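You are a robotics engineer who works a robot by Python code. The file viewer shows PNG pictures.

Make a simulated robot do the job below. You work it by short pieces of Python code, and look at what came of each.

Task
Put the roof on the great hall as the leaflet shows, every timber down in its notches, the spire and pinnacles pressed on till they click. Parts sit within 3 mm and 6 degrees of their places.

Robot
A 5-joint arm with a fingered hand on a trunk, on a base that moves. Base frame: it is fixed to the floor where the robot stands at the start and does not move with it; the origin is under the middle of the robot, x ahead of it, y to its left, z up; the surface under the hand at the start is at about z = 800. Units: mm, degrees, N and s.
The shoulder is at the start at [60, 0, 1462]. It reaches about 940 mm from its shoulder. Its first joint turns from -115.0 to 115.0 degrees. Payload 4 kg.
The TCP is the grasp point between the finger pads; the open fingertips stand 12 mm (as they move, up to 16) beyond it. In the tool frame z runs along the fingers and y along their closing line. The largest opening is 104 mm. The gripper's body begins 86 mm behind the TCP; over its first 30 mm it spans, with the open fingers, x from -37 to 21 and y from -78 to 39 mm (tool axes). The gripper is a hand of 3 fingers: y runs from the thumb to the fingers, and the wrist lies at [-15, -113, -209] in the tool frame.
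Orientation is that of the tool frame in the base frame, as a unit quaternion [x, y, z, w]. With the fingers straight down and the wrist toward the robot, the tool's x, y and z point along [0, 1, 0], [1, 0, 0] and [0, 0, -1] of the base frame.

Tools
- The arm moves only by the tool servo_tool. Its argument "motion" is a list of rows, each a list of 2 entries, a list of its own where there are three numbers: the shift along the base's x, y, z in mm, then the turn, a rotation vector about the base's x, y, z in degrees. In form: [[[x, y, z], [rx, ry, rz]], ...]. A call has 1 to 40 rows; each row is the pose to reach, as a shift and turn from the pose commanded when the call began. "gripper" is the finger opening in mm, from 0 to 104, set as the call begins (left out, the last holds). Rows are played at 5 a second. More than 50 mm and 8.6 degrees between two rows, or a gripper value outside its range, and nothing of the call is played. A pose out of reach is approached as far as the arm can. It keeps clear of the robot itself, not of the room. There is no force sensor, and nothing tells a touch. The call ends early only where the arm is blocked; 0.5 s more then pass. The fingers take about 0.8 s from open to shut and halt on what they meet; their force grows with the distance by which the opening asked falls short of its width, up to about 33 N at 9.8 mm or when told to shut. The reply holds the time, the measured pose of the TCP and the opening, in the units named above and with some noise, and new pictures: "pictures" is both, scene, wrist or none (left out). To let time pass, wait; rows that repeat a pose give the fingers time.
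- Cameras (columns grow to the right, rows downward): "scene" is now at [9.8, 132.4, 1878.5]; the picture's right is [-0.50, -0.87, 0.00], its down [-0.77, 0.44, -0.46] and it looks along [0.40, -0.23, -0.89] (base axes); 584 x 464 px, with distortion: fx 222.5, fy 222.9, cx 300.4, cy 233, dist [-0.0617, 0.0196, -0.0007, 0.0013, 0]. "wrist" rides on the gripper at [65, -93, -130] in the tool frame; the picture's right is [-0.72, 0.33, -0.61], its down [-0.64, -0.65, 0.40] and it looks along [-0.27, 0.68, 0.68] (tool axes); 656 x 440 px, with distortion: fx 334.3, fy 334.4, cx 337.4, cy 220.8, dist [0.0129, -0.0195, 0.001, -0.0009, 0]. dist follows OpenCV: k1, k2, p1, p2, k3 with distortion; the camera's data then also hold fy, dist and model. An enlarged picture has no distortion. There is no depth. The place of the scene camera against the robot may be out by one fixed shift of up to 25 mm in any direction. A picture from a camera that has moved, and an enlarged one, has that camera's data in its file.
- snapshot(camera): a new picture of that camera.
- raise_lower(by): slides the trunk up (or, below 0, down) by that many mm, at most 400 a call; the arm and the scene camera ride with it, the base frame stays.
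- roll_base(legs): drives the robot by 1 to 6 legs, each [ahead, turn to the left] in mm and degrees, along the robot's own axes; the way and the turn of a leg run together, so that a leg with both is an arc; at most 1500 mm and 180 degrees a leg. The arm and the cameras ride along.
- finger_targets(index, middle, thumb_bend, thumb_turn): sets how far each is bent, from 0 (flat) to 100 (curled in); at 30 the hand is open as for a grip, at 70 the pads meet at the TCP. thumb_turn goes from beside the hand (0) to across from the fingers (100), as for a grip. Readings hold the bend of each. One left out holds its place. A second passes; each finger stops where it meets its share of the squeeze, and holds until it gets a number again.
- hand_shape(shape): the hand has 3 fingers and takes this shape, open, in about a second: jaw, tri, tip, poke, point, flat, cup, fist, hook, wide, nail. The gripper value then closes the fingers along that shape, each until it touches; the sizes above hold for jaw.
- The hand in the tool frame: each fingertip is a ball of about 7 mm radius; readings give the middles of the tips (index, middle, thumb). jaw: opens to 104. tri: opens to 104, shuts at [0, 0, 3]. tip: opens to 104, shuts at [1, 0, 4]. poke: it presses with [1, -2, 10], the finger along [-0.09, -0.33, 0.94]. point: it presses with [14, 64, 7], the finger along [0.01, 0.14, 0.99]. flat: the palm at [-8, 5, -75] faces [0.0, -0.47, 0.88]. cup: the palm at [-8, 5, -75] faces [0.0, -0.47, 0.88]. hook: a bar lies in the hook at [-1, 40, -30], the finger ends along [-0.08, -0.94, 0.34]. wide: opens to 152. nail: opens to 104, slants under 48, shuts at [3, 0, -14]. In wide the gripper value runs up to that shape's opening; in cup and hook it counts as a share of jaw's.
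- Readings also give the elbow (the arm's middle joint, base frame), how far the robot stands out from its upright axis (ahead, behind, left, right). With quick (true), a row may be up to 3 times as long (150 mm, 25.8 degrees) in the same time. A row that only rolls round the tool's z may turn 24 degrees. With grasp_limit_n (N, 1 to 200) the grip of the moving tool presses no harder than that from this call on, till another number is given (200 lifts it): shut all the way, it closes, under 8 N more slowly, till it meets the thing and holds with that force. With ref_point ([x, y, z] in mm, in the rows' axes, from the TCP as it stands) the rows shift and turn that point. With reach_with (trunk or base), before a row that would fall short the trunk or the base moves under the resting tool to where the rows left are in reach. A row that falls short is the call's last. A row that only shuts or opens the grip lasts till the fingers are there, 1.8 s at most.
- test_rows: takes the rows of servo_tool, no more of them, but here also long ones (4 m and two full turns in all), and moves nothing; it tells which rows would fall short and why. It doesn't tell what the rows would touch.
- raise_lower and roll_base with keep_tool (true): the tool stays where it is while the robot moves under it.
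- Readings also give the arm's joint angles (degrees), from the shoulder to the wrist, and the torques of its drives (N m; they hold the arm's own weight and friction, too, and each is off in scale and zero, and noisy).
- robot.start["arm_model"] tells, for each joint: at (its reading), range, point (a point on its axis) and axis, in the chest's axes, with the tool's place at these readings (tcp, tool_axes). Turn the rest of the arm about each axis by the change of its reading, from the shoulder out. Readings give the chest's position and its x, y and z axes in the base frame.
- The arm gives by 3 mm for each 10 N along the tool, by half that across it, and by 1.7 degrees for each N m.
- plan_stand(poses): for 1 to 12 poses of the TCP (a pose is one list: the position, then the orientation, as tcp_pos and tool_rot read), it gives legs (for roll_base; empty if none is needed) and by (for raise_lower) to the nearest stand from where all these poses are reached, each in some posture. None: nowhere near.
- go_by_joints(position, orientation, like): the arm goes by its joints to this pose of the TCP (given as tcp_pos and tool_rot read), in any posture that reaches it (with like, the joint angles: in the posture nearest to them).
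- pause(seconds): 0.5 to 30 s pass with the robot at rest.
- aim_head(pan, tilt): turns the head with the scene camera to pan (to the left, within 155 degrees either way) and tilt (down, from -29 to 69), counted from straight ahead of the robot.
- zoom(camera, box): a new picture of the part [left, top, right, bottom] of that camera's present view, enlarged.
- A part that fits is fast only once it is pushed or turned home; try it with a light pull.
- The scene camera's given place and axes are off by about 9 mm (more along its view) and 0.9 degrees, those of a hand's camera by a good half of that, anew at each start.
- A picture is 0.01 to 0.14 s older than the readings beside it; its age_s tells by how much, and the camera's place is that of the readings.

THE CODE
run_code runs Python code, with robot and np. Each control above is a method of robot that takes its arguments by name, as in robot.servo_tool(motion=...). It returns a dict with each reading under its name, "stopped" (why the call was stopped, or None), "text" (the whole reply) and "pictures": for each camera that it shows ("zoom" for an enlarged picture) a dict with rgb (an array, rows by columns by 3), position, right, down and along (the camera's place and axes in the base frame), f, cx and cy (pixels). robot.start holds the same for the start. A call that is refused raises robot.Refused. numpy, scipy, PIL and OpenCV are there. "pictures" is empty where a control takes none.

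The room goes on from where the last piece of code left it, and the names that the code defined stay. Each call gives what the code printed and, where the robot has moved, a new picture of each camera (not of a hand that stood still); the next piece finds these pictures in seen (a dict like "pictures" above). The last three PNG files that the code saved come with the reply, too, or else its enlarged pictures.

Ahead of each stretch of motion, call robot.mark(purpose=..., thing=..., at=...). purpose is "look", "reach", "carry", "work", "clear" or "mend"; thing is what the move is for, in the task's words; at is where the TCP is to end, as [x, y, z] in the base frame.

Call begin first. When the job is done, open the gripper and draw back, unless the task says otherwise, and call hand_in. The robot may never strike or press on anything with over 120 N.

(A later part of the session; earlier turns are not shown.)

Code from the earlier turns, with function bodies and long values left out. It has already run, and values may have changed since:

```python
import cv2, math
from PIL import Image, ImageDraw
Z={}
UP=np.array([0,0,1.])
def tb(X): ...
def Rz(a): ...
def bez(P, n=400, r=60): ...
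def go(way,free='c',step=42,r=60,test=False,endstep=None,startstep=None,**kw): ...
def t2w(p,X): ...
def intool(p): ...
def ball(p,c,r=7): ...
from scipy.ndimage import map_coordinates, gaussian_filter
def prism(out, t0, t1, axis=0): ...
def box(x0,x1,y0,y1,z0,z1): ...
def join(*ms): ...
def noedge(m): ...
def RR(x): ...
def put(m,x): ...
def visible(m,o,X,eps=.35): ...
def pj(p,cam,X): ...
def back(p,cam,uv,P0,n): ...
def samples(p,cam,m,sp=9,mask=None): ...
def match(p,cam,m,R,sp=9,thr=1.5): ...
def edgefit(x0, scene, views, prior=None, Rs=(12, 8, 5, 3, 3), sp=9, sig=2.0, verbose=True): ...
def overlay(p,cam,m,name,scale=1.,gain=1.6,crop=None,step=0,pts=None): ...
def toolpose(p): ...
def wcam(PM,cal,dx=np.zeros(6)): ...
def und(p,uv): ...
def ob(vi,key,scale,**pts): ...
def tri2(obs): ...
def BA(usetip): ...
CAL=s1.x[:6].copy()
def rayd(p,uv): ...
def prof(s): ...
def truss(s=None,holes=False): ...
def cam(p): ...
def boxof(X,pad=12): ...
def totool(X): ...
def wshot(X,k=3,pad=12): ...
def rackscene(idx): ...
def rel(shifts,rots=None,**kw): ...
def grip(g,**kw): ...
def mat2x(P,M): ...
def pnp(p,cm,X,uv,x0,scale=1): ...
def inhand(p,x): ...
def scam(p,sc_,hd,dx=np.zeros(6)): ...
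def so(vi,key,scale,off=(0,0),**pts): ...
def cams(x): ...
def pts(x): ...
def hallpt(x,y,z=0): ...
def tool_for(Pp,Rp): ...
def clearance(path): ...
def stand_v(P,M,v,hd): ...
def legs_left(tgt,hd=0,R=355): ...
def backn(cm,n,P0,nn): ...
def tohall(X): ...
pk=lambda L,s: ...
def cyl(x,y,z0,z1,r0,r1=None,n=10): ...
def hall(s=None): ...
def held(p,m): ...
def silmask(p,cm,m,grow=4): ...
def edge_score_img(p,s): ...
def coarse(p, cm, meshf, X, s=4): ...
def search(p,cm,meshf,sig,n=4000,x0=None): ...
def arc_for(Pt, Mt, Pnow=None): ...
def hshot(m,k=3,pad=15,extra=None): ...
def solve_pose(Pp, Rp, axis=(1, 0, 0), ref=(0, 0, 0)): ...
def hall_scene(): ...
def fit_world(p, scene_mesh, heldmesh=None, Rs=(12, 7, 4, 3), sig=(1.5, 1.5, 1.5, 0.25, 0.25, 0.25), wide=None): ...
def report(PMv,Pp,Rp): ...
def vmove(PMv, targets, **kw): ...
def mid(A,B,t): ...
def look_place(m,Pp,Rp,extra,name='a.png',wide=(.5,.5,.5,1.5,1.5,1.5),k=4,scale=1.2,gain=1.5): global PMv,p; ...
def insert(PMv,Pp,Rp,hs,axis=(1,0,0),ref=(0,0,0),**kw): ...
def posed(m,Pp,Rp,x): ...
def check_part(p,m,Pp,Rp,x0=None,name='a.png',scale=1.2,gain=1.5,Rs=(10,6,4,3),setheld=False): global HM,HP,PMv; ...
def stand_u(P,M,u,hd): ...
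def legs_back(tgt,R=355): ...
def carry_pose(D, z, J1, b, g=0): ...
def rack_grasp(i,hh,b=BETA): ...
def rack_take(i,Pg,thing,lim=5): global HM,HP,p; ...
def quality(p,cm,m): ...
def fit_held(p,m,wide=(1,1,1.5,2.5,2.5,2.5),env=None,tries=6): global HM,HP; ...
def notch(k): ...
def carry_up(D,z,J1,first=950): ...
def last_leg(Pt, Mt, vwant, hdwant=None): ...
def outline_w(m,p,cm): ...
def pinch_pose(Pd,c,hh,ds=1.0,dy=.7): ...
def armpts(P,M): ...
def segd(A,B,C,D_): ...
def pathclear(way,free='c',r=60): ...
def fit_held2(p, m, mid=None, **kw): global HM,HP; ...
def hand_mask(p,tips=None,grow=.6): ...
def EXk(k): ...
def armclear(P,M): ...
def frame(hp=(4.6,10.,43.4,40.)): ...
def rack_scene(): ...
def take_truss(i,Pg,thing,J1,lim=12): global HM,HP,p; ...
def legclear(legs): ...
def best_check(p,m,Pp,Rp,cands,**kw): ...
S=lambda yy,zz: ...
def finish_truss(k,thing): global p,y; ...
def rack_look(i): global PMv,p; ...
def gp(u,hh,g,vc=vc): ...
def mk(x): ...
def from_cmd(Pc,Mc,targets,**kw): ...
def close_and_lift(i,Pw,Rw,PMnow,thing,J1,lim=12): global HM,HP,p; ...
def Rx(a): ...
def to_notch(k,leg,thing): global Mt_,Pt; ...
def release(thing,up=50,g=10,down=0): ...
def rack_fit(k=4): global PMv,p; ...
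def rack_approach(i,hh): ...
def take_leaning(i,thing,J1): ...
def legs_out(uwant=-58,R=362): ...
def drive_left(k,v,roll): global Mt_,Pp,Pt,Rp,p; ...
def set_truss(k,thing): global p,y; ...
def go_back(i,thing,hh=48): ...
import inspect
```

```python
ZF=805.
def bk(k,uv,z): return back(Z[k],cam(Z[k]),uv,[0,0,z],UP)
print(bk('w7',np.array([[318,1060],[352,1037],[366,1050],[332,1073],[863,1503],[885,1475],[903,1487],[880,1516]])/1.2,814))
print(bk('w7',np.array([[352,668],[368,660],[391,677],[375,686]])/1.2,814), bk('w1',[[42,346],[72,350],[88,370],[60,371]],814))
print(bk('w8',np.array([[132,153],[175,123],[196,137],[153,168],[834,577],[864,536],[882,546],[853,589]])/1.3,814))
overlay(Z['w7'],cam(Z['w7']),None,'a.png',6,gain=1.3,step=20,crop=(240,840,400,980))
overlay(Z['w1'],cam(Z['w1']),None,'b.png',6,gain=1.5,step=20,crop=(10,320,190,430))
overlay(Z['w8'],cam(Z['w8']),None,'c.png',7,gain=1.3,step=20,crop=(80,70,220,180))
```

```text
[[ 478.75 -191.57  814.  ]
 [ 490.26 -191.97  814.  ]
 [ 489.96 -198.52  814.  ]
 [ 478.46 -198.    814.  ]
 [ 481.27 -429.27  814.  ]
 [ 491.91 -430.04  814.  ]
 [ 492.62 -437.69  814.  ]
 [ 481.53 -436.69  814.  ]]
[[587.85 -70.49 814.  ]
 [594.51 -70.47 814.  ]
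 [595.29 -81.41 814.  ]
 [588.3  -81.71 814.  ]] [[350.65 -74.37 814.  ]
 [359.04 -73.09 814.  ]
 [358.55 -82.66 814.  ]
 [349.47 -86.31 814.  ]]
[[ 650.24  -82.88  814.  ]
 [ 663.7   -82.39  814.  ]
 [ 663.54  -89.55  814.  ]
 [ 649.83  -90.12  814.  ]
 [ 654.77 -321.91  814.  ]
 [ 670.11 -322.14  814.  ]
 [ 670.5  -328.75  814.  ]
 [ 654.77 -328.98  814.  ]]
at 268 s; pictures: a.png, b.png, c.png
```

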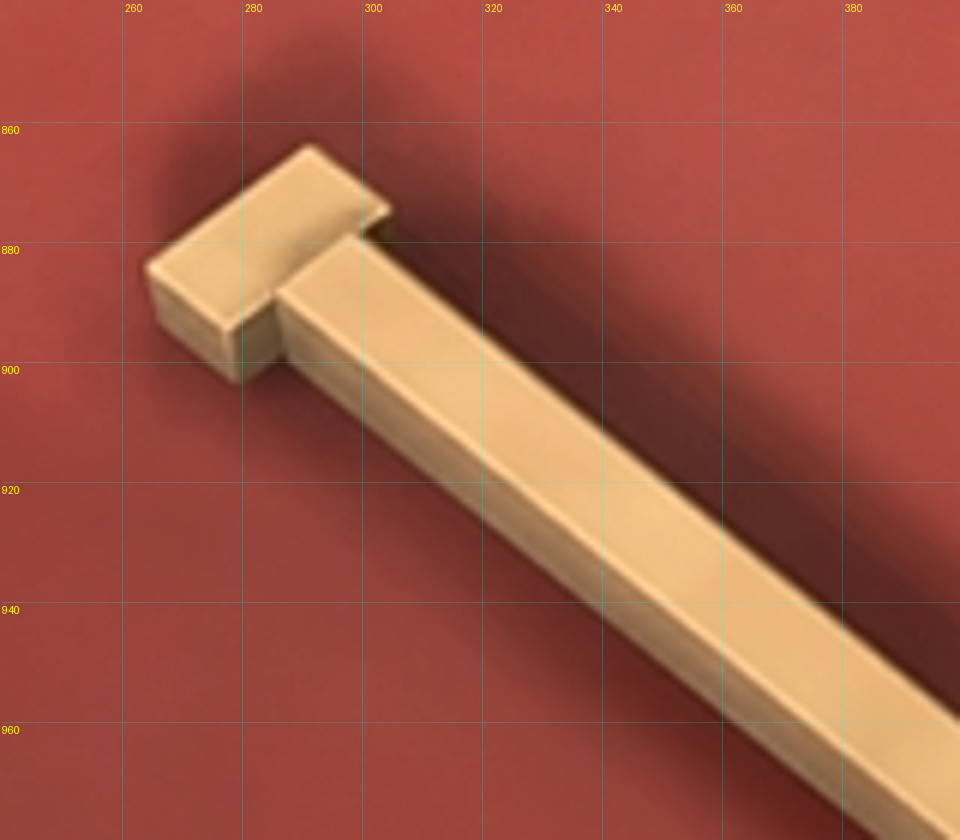

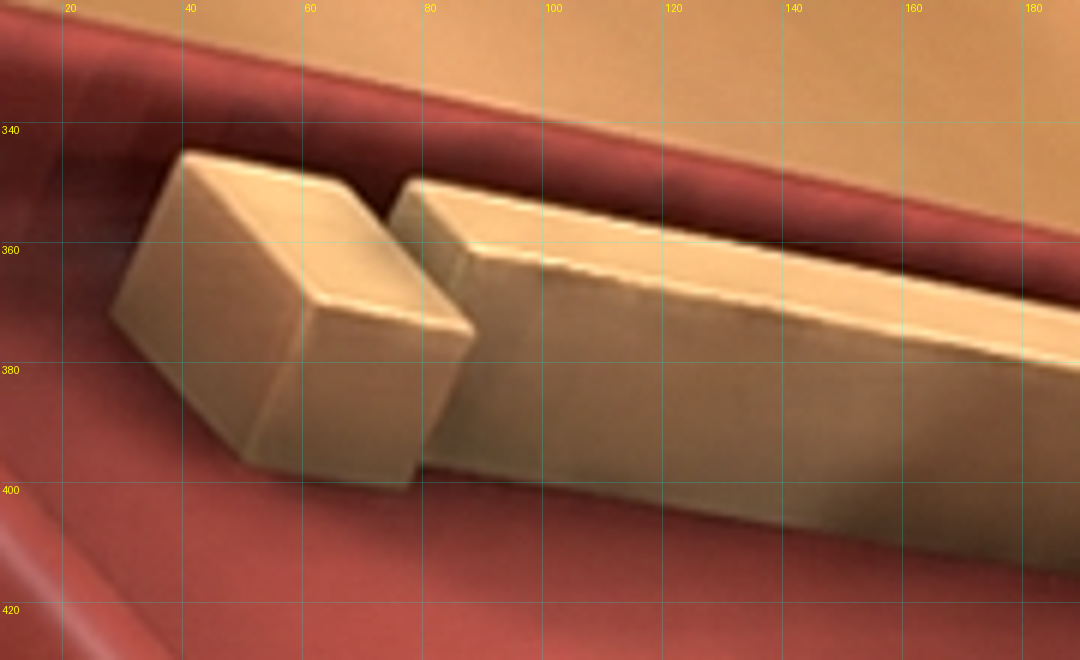

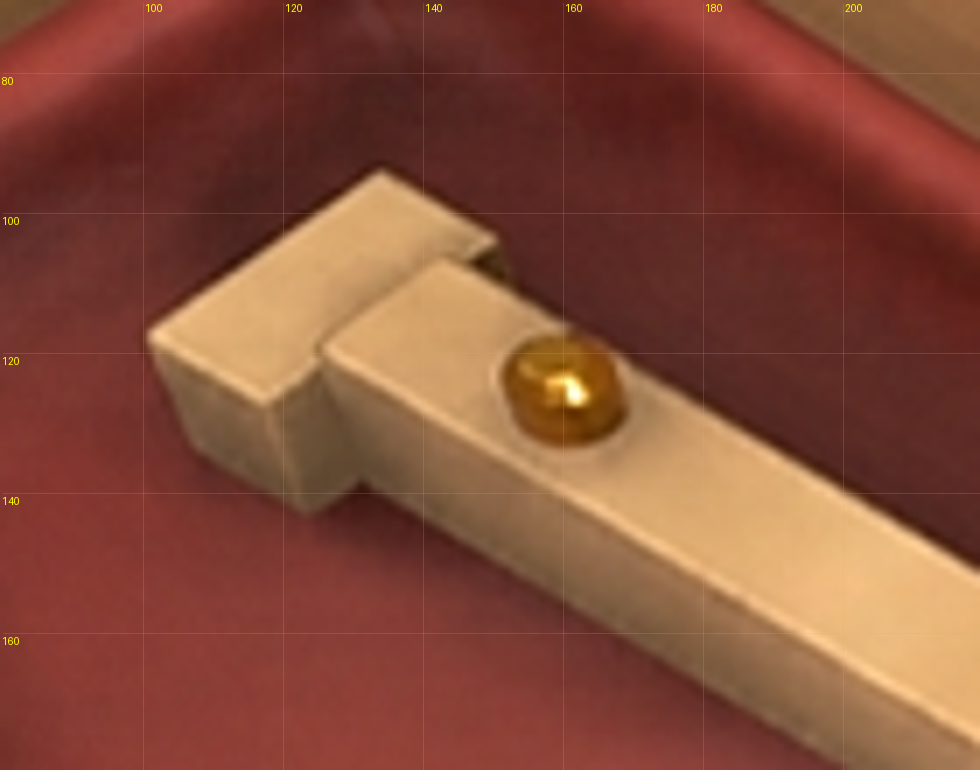

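```python
overlay(Z['w1'],cam(Z['w1']),None,'a.png',3.2,gain=2.2,step=20,crop=(500,790,980,1200))
overlay(Z['w1'],cam(Z['w1']),None,'b.png',3.2,gain=2.2,step=20,crop=(140,360,620,780))
overlay(Z['w3'],cam(Z['w3']),None,'c.png',1.2,gain=1.6,step=100)
```

```text
at 268 s; pictures: a.png, b.png, c.png
```

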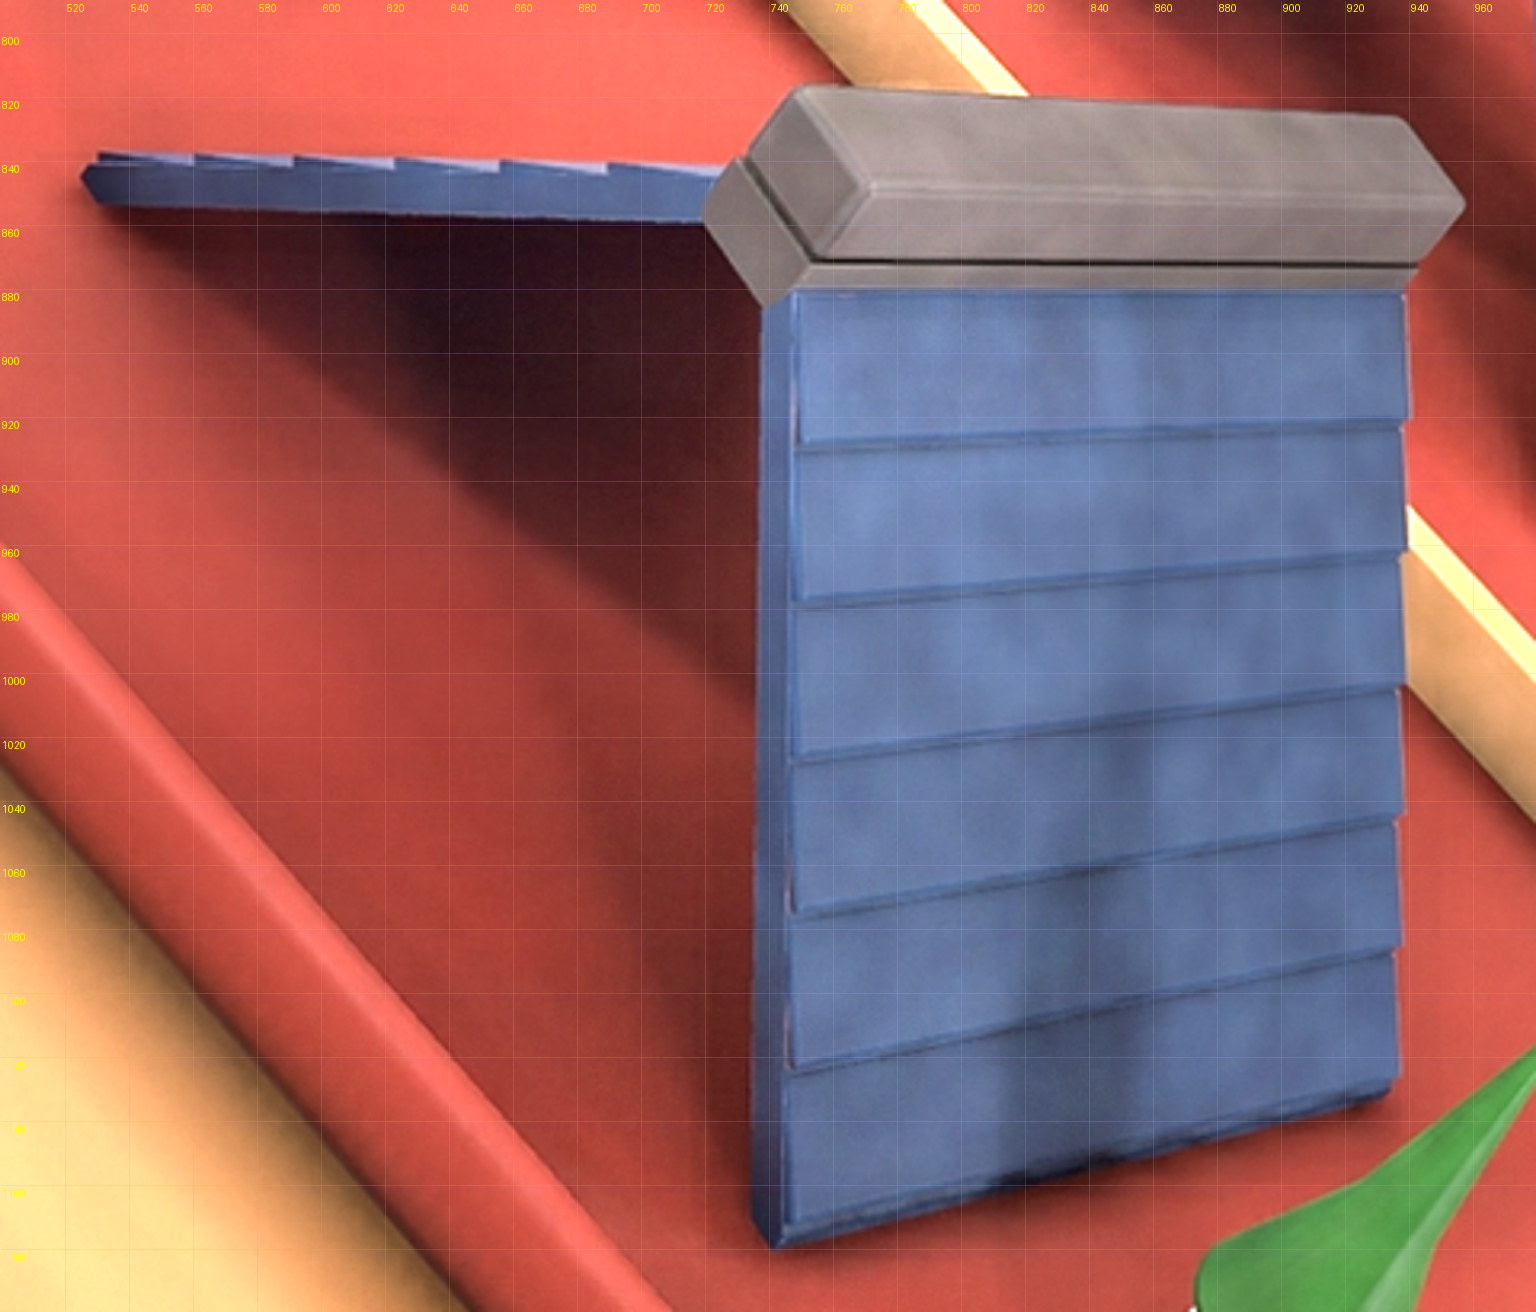

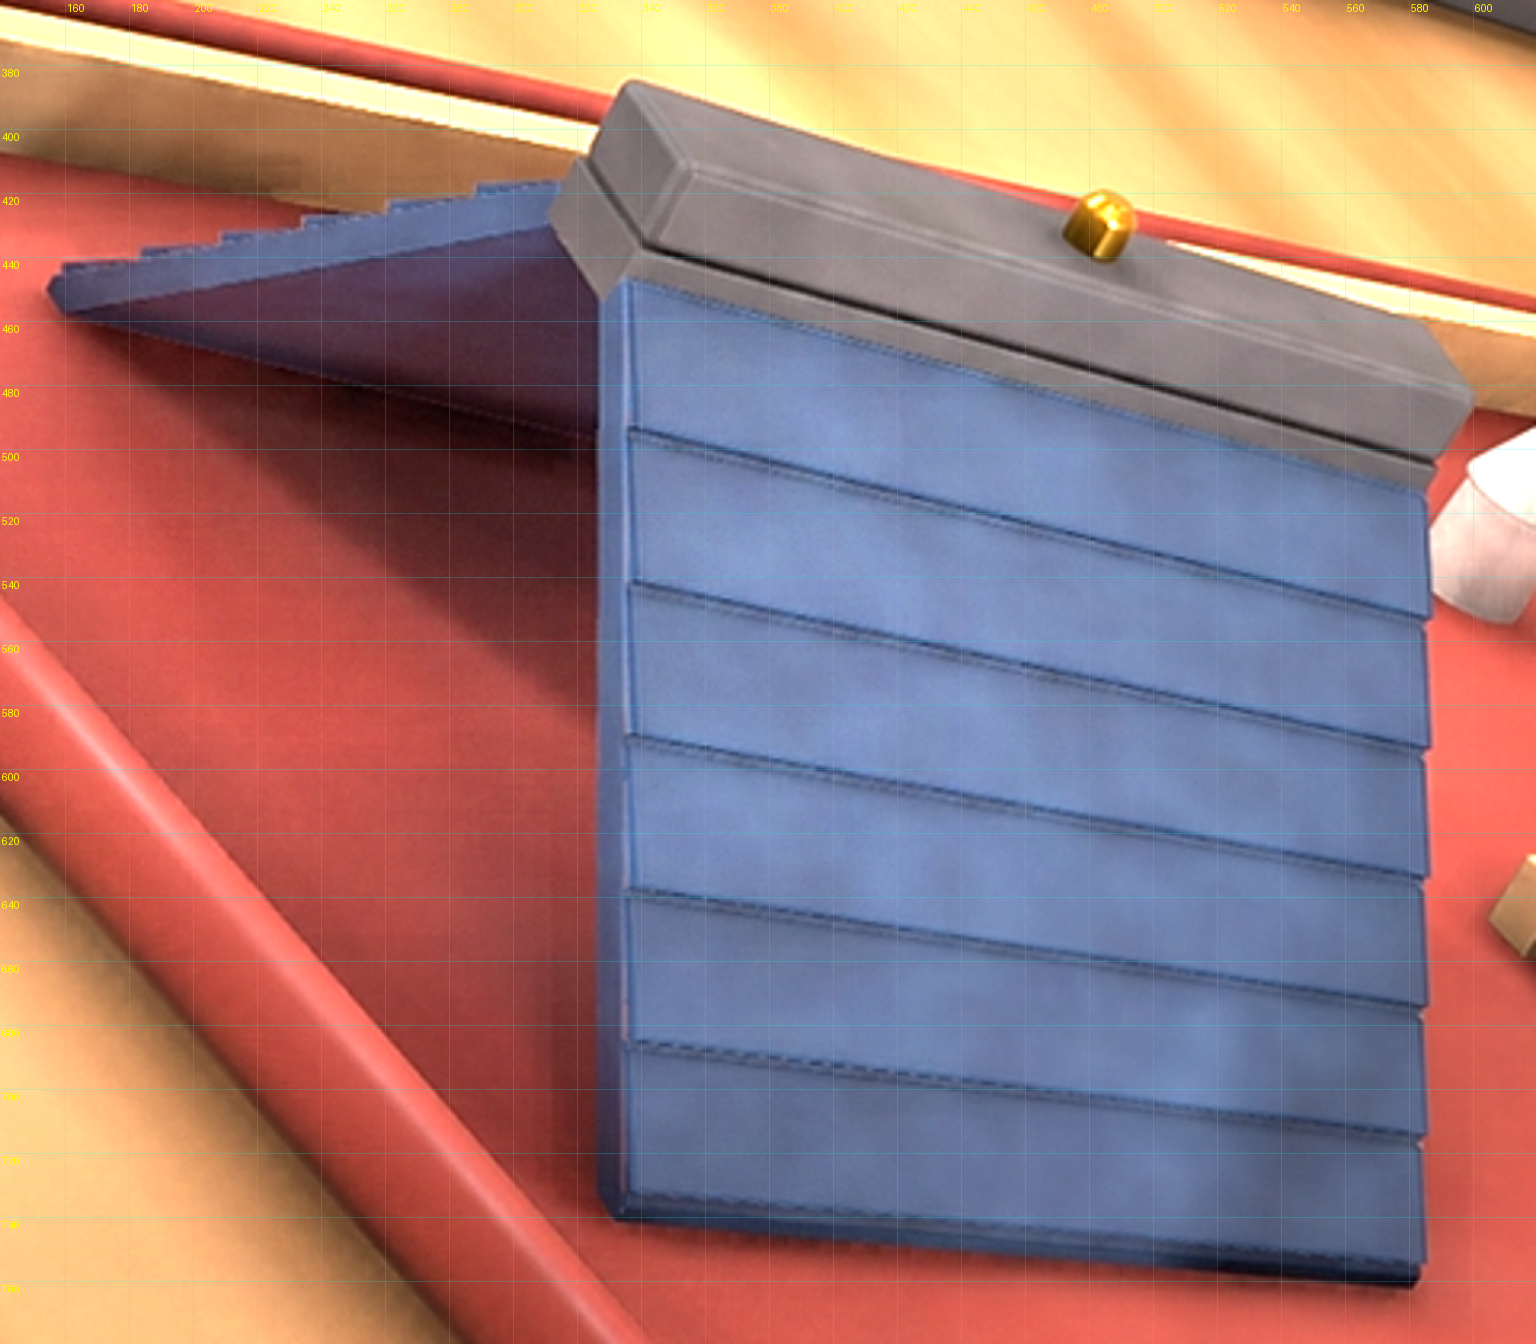

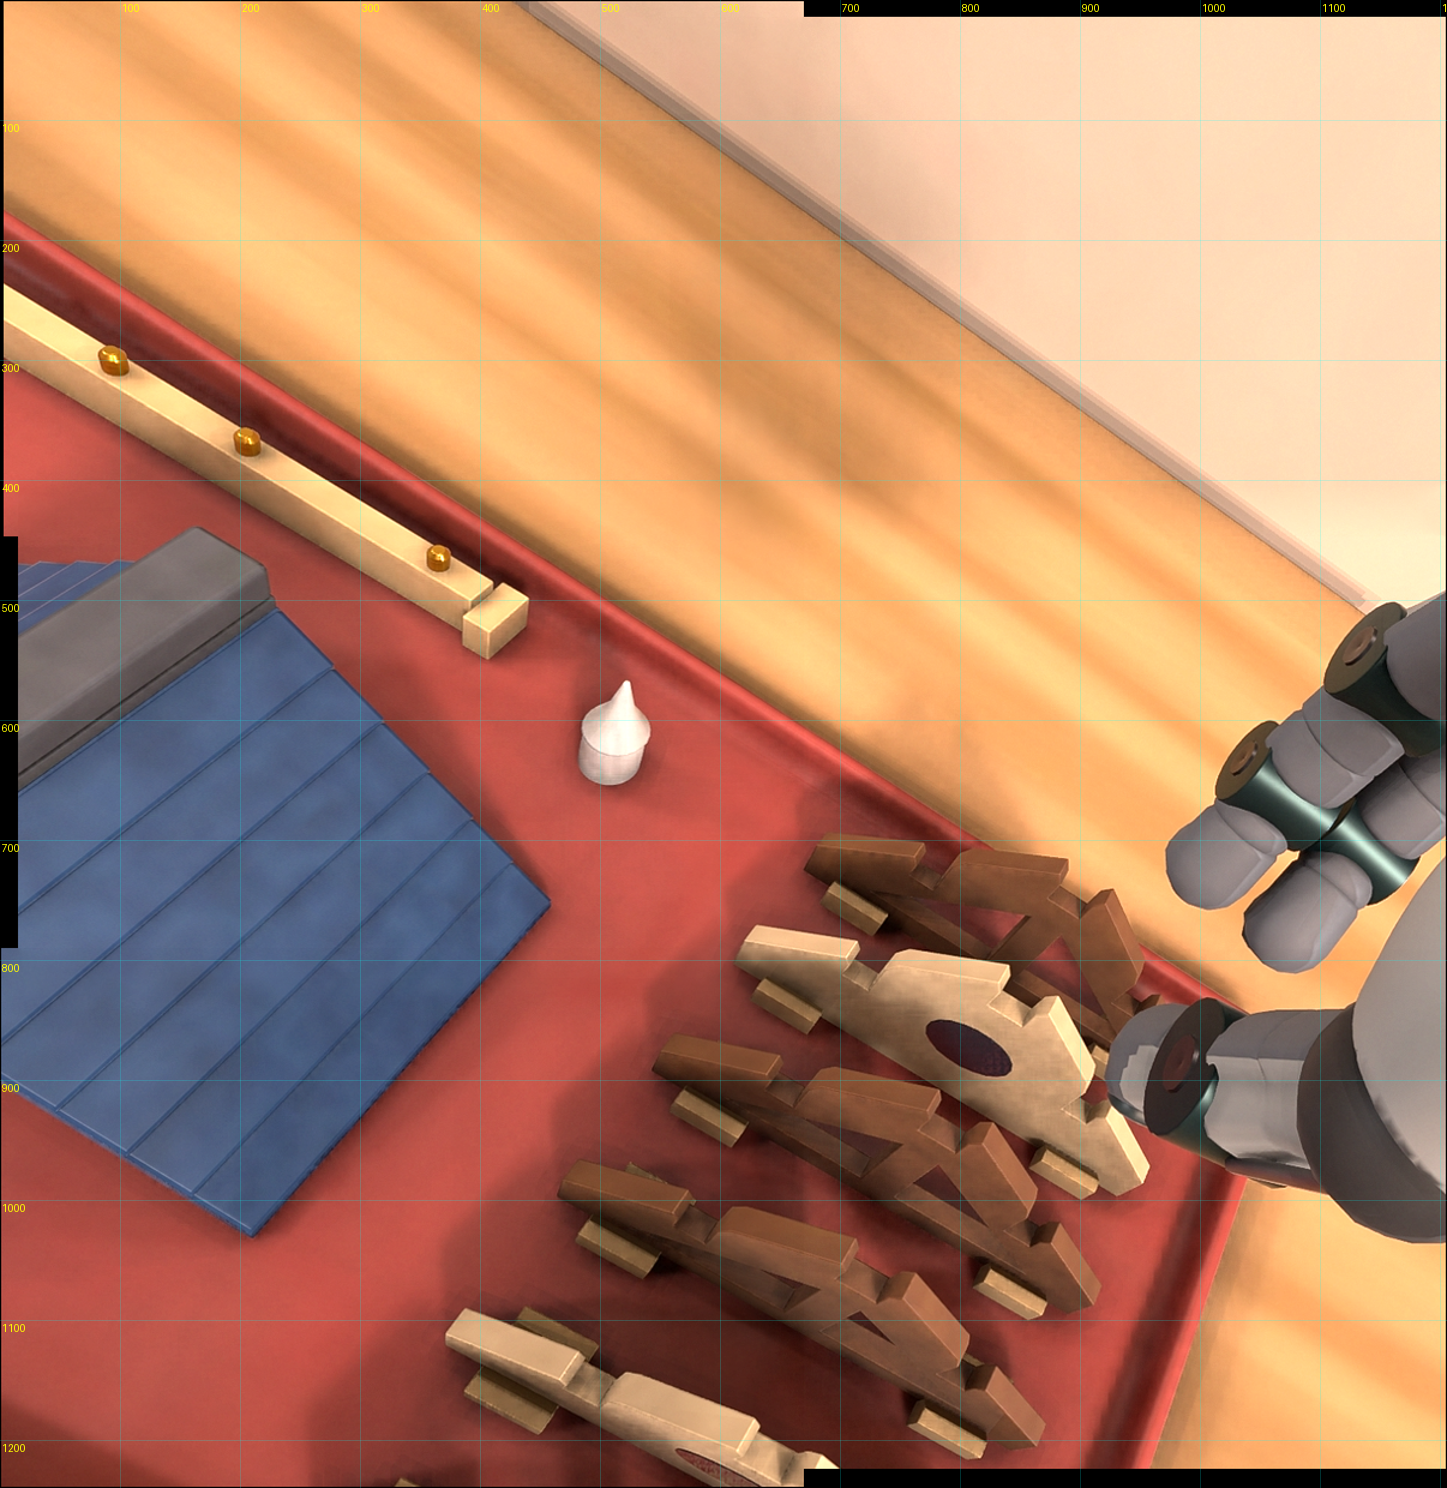

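```python
def beam(d):
    L,e,w,wb,h,hb=d
    return join(box(-L,L,-w,w,0,h),box(L,L+e,-wb,wb,0,hb),box(-L-e,-L,-wb,wb,0,hb))
def roof(d):
    Lh,se,ze,si,cw,zc0,zs,zc1,zc2=d
    return join(prism([[si,0],[se,ze],[cw,zs],[cw,zc0]],-Lh,Lh),prism([[-si,0],[-cw,zc0],[-cw,zs],[-se,ze]],-Lh,Lh),box(-Lh,Lh,-cw,cw,zc0,zc1),box(-Lh,Lh,-cw,cw,zc1,zc2))
def at(m,u,v,z,yaw): return m[0]@Rz(yaw).T+[u,v,z],m[1],m[2]
def trayscene(x):
    P_,R_,F_=beam(x[0:6]),beam(x[6:12]),roof(x[12:21]);zf=x[21]
    return join(*[at(m,x[22+3*i],x[23+3*i],zf,x[24+3*i]) for i,m in enumerate([P_,P_,R_,F_,F_,F_])])
x0=np.r_[116,7,3,5.7,10,8, 116,7,4.1,7.2,12,9, 39.5,67,3,64,6.2,57,63.5,66,75, 805, 472.5,-77.5,.8, 485.5,-314.5,90.6, 659.6,-205.7,91.3, 574,-318,1, 395,-179.5,-10, 400,-365,-10]
for k,n in zip(['w1','w7','w8'],'abc'): overlay(Z[k],cam(Z[k]),trayscene(x0),n+'.png',1.,gain=1.6)
```

```text
at 268 s; pictures: a.png, b.png, c.png
```

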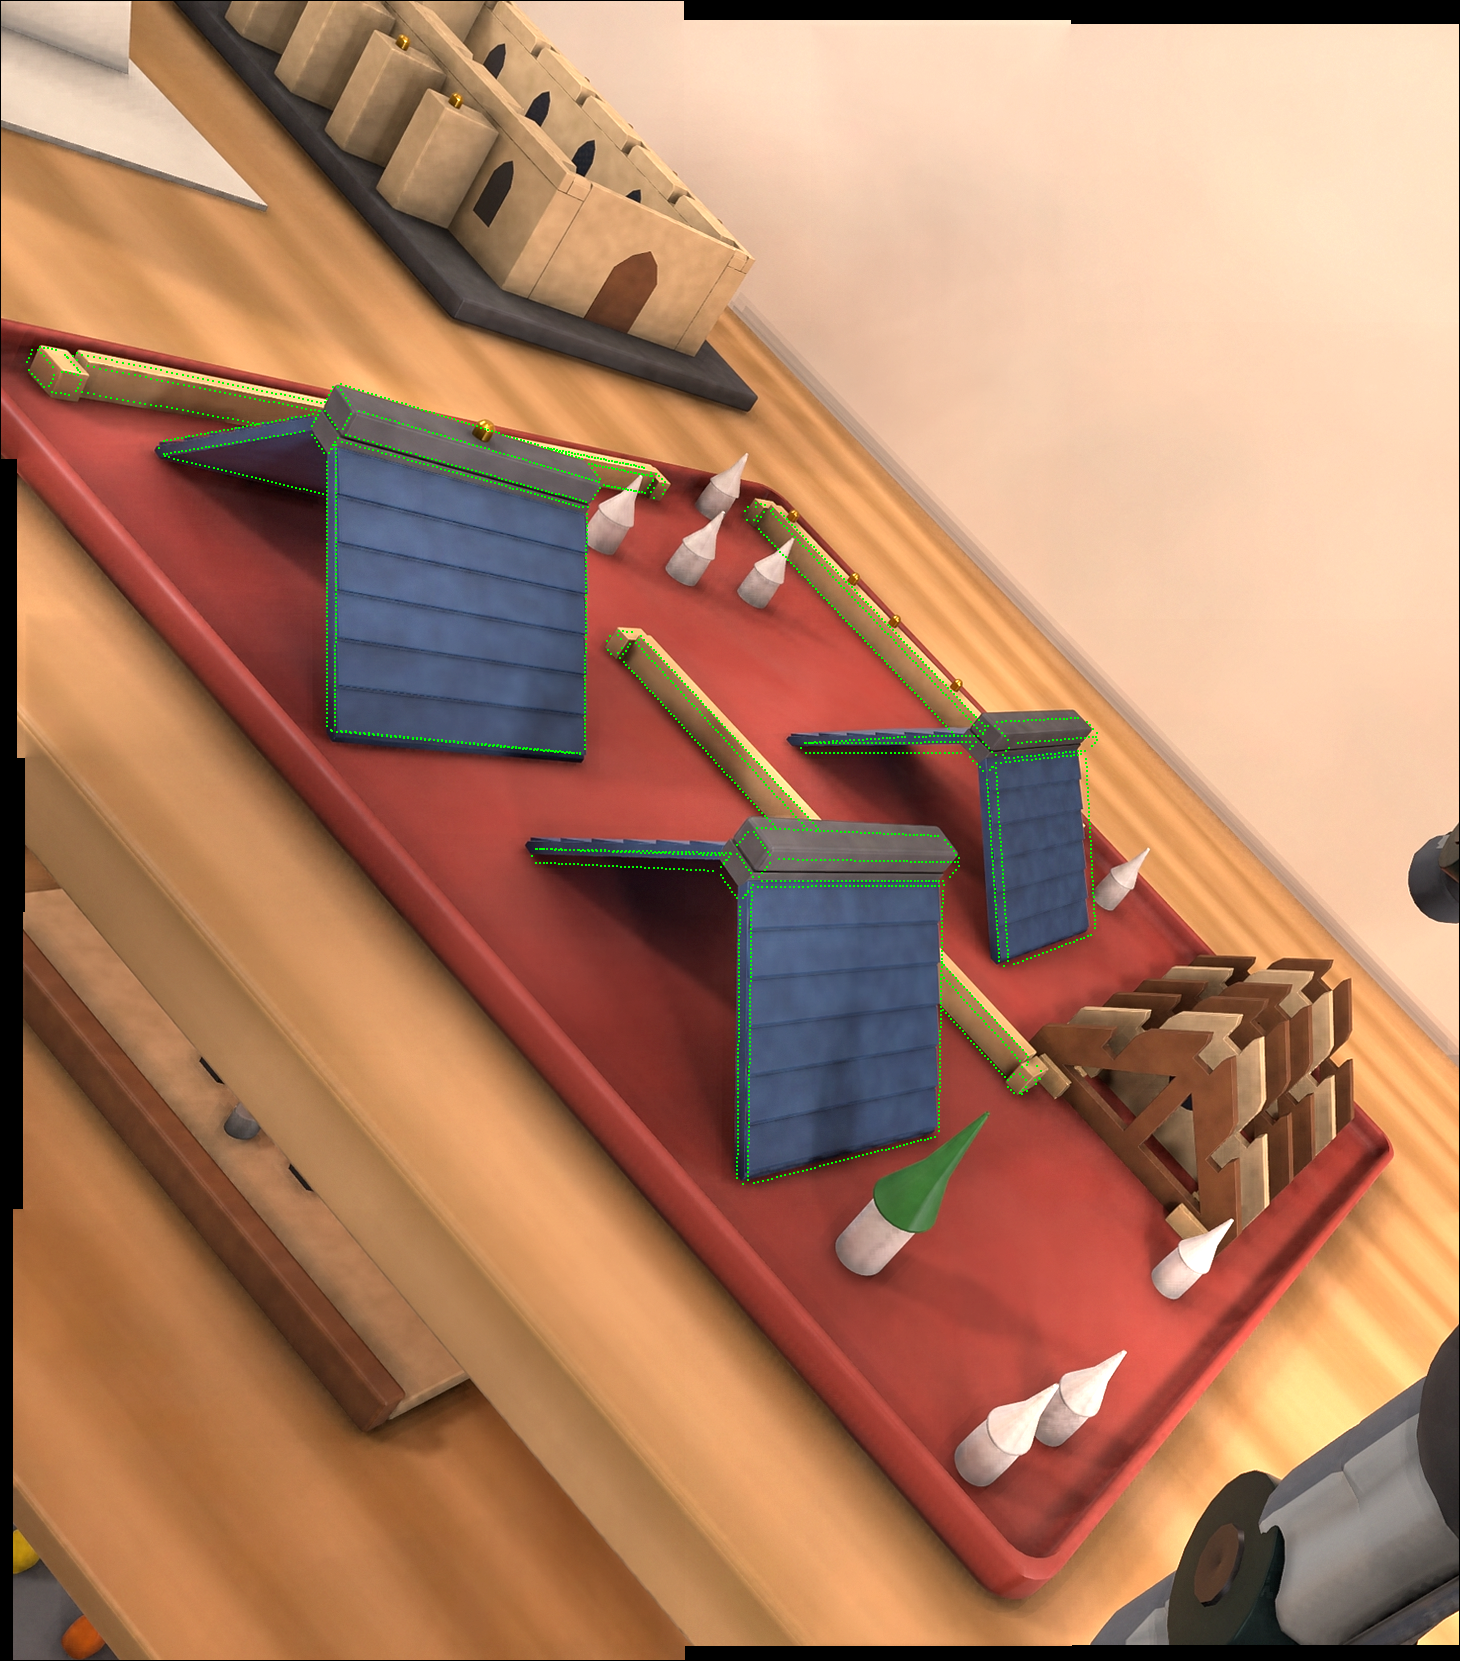

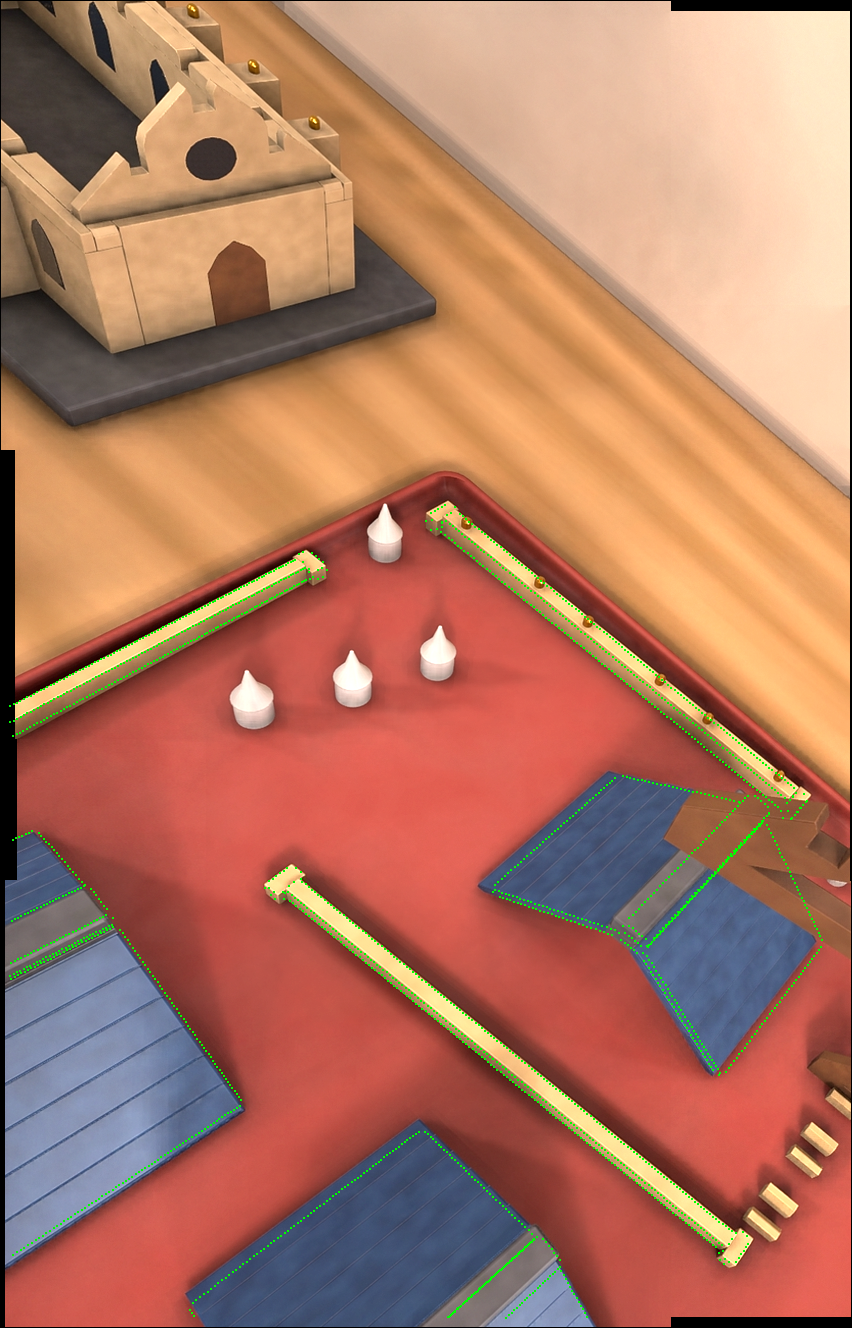

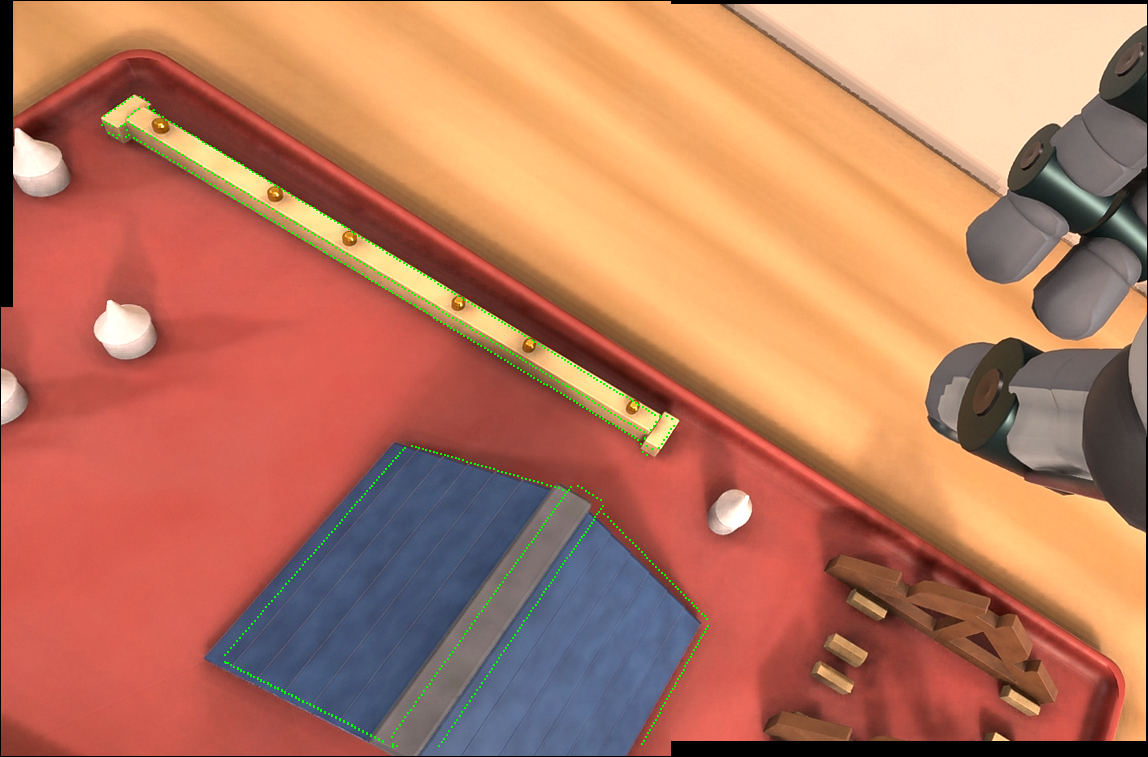

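```python
ks=['w1','w7','w8','w3','w2']
def polymask(p,poly):
    m=np.zeros(p['rgb'].shape[:2],np.uint8);cv2.fillPoly(m,[np.array(poly,np.int32)],1);return m>0
VW=[]
for i,k in enumerate(ks):
    p=dict(Z[k]);p['mask']=cv2.dilate((p['rgb'].max(2)<3).astype(np.uint8),np.ones((25,25),np.uint8))>0
    if k=='w7': p['mask']|=polymask(p,[[655,840],[688,782],[852,790],[852,965],[790,930]])
    VW.append((p,(lambda x,i=i,PM=toolpose(p):wcam(PM,CAL,x[40+6*i:46+6*i]))))
x1=np.r_[x0,np.zeros(6*len(ks))];x1[[13,15]]+=1.5;x1[31:33]+=[-1.5,3.5];x1[37:39]+=[0,2.5];x1[35]+=0
pri=lambda x:np.r_[(x[:22]-x1[:22])/2,(x[22:40]-x1[22:40])/5,x[40:]/np.tile([.7,.7,.7,.15,.15,.15],len(ks))]
xs,sd=edgefit(x1,trayscene,VW,prior=pri,Rs=(12,9,6,4,3,3),sp=8)
print('purlin',xs[:6],sd[:6]);print('ridge',xs[6:12],sd[6:12]);print('roof',xs[12:21],sd[12:21]);print('zf',xs[21]);print(xs[22:40].reshape(6,3));print(xs[40:].reshape(-1,6))
for i,n in zip([0,1,2],'abc'): overlay(VW[i][0],VW[i][1](xs),trayscene(xs),n+'.png',1.3,gain=1.6,crop=[(0,320,1150,1220),(0,450,852,1328),(50,50,800,757)][i])
```

```text
fit: [(1317, 1328, 0.24), (1031, 1033, 0.14), (568, 568, 0.12), (531, 534, 0.27), (544, 544, 0.25)]
purlin [115.4    7.2    2.92   5.83  13.35  10.35] [0.25 0.24 0.04 0.18 0.12 0.23]
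ridge [115.29   7.18   3.93   6.86  15.15  12.15] [0.28 0.23 0.04 0.16 0.13 0.36]
roof [39.32 68.    1.97 63.29  6.48 57.15 64.95 65.9  74.88] [0.07 0.11 0.17 0.25 0.03 0.24 0.19 0.19 0.2 ]
zf 805.2711010331456
[[ 472.33  -79.66    0.97]
 [ 485.68 -314.96   90.54]
 [ 659.67 -206.25   91.57]
 [ 572.33 -313.77    0.89]
 [ 394.99 -180.33  -10.13]
 [ 401.93 -361.65  -10.14]]
[[ 0.21 -0.74 -0.39  0.15  0.08 -0.09]
 [ 0.2   0.69 -0.01 -0.13  0.   -0.18]
 [ 0.2   0.58  0.13 -0.02 -0.01 -0.04]
 [-0.21 -0.45  0.44 -0.    0.03 -0.12]
 [-0.43 -0.04 -0.21 -0.31  0.17  0.27]]
at 268 s; pictures: a.png, b.png, c.png
```

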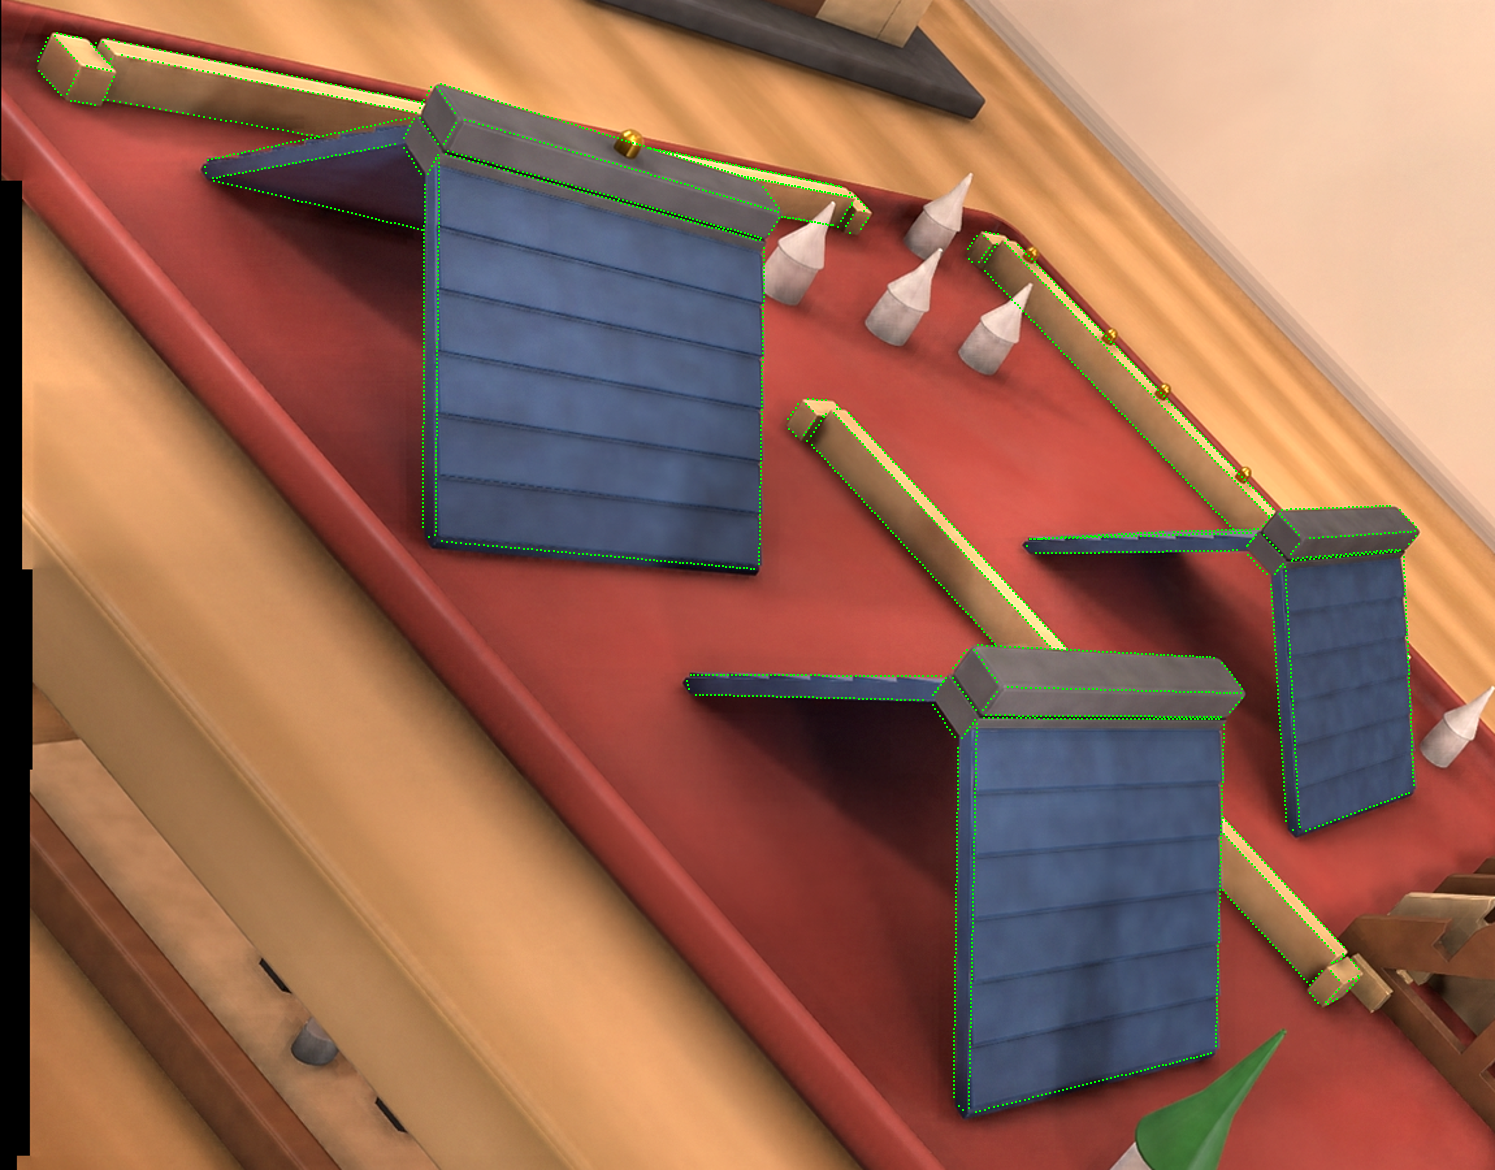

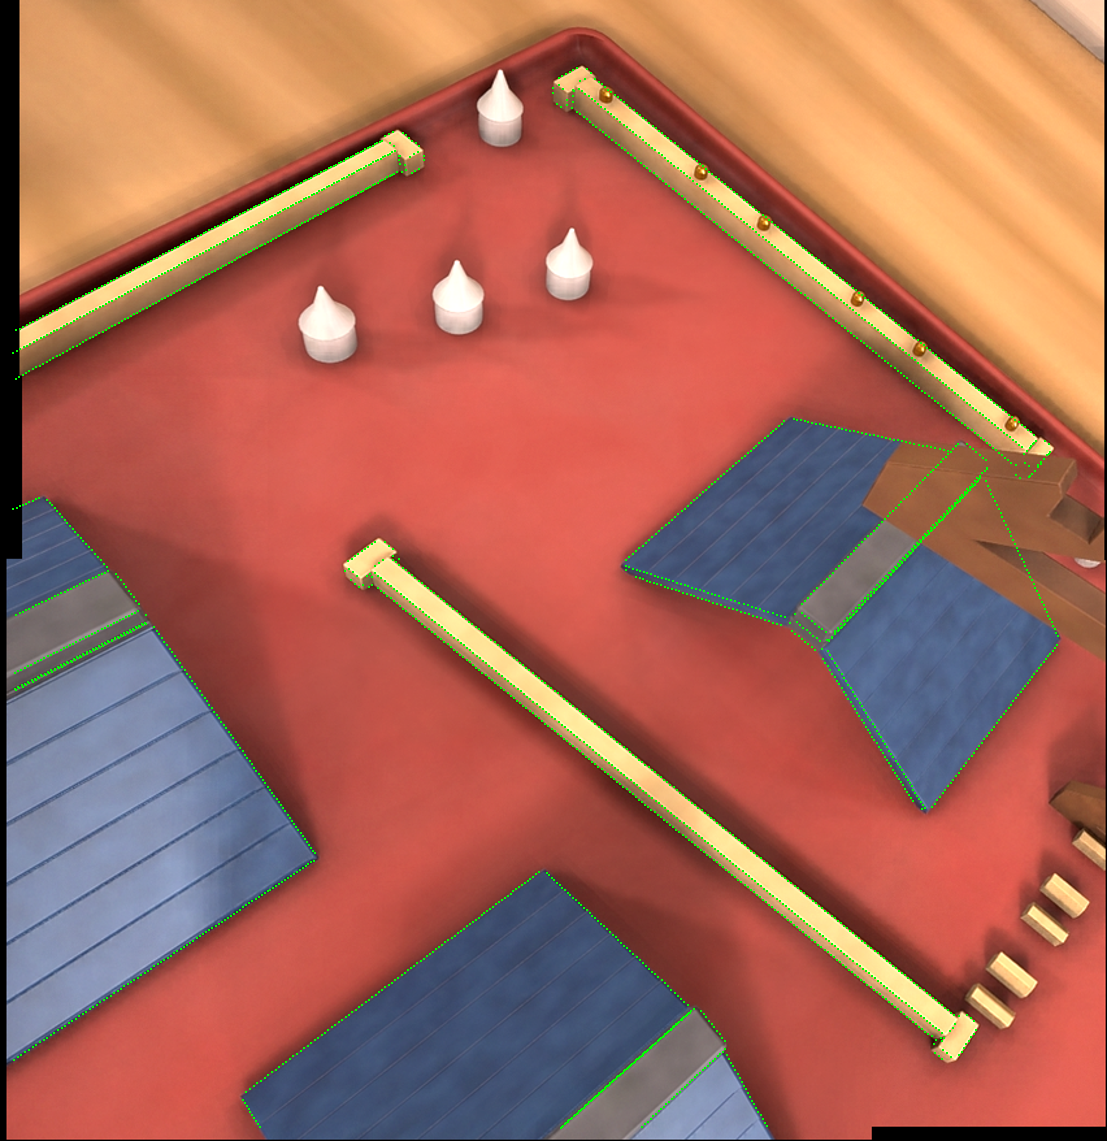

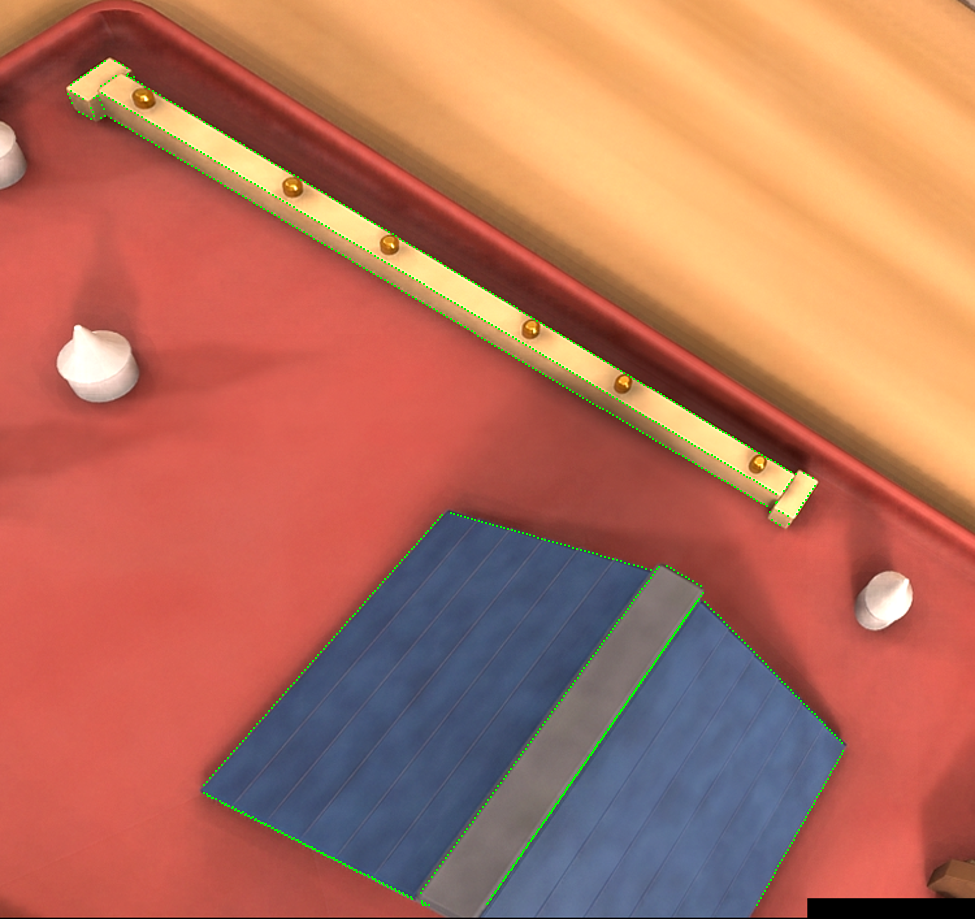

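```python
PD,RD,FD,ZF=xs[0:6].copy(),xs[6:12].copy(),xs[12:21].copy(),xs[21];TP=xs[22:40].reshape(6,3).copy()
PU=beam(PD);RF=roof(FD)
CAMS={k:VW[i][1](xs) for i,k in enumerate(ks)};CAMS['w6']=cam(Z['w6'])
def section(keys,O,ea,ec,arange,cr,zr,name,s=12):
    cs=np.arange(cr[0],cr[1],1/s);zs=np.arange(zr[1],zr[0],-1/s);C,Zz=np.meshgrid(cs,zs);ims=[];G=[]
    for k in keys:
        p=Z[k];acc=0
        for a in np.linspace(*arange,9):
            X=np.array(O)+a*np.array(ea)+C.reshape(-1,1)*np.array(ec)+Zz.reshape(-1,1)*UP;q=pj(p,CAMS[k],X).astype(np.float32)
            acc=acc+cv2.remap(p['rgb'],q[:,0].reshape(C.shape),q[:,1].reshape(C.shape),cv2.INTER_CUBIC).astype(float)/9
        ims.append(np.clip(acc*1.6,0,255));g=np.sqrt(sum(gaussian_filter(np.sqrt(acc[...,c]+4),2,order=o)**2 for c in range(3) for o in((1,0),(0,1))));G.append(np.clip(g/.15,0,1))
    ims.append(np.dstack((G+[G[0]*0]*3)[:3])*255);out=[]
    for im in ims:
        im=Image.fromarray(im.astype(np.uint8));d=ImageDraw.Draw(im,'RGBA')
        for c in range(int(np.ceil(cr[0]/5))*5,int(cr[1]),5): x=(c-cr[0])*s;d.line([x,0,x,9999],fill=(0,255,255,60));d.text((x+2,2),str(c),fill=(255,255,0,255))
        for z in range(int(np.ceil(zr[0]/5))*5,int(zr[1]),5): y=(zr[1]-z)*s;d.line([0,y,9999,y],fill=(0,255,255,60));d.text((2,y+2),str(z),fill=(255,255,0,255))
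        out.append(np.array(im))
    if len(out)%2: out.append(out[0]*0)
    Image.fromarray(np.vstack([np.hstack(out[i:i+2]) for i in range(0,len(out),2)])).save(name)
section(['w1','w7','w6'],[472.3,-79.66,ZF],[1,.0,0],[0,1,0],(15,45),(-15,40),(-8,30),'a.png')
section(['w1','w8','w2'],[659.67,-206.25,ZF],[0,1,0],[1,0,0],(-12,12),(-15,40),(-8,30),'b.png')
overlay(Z['w6'],cam(Z['w6']),trayscene(xs),'c.png',1.2,gain=1.6)
```

```text
at 268 s; pictures: a.png, b.png, c.png
```

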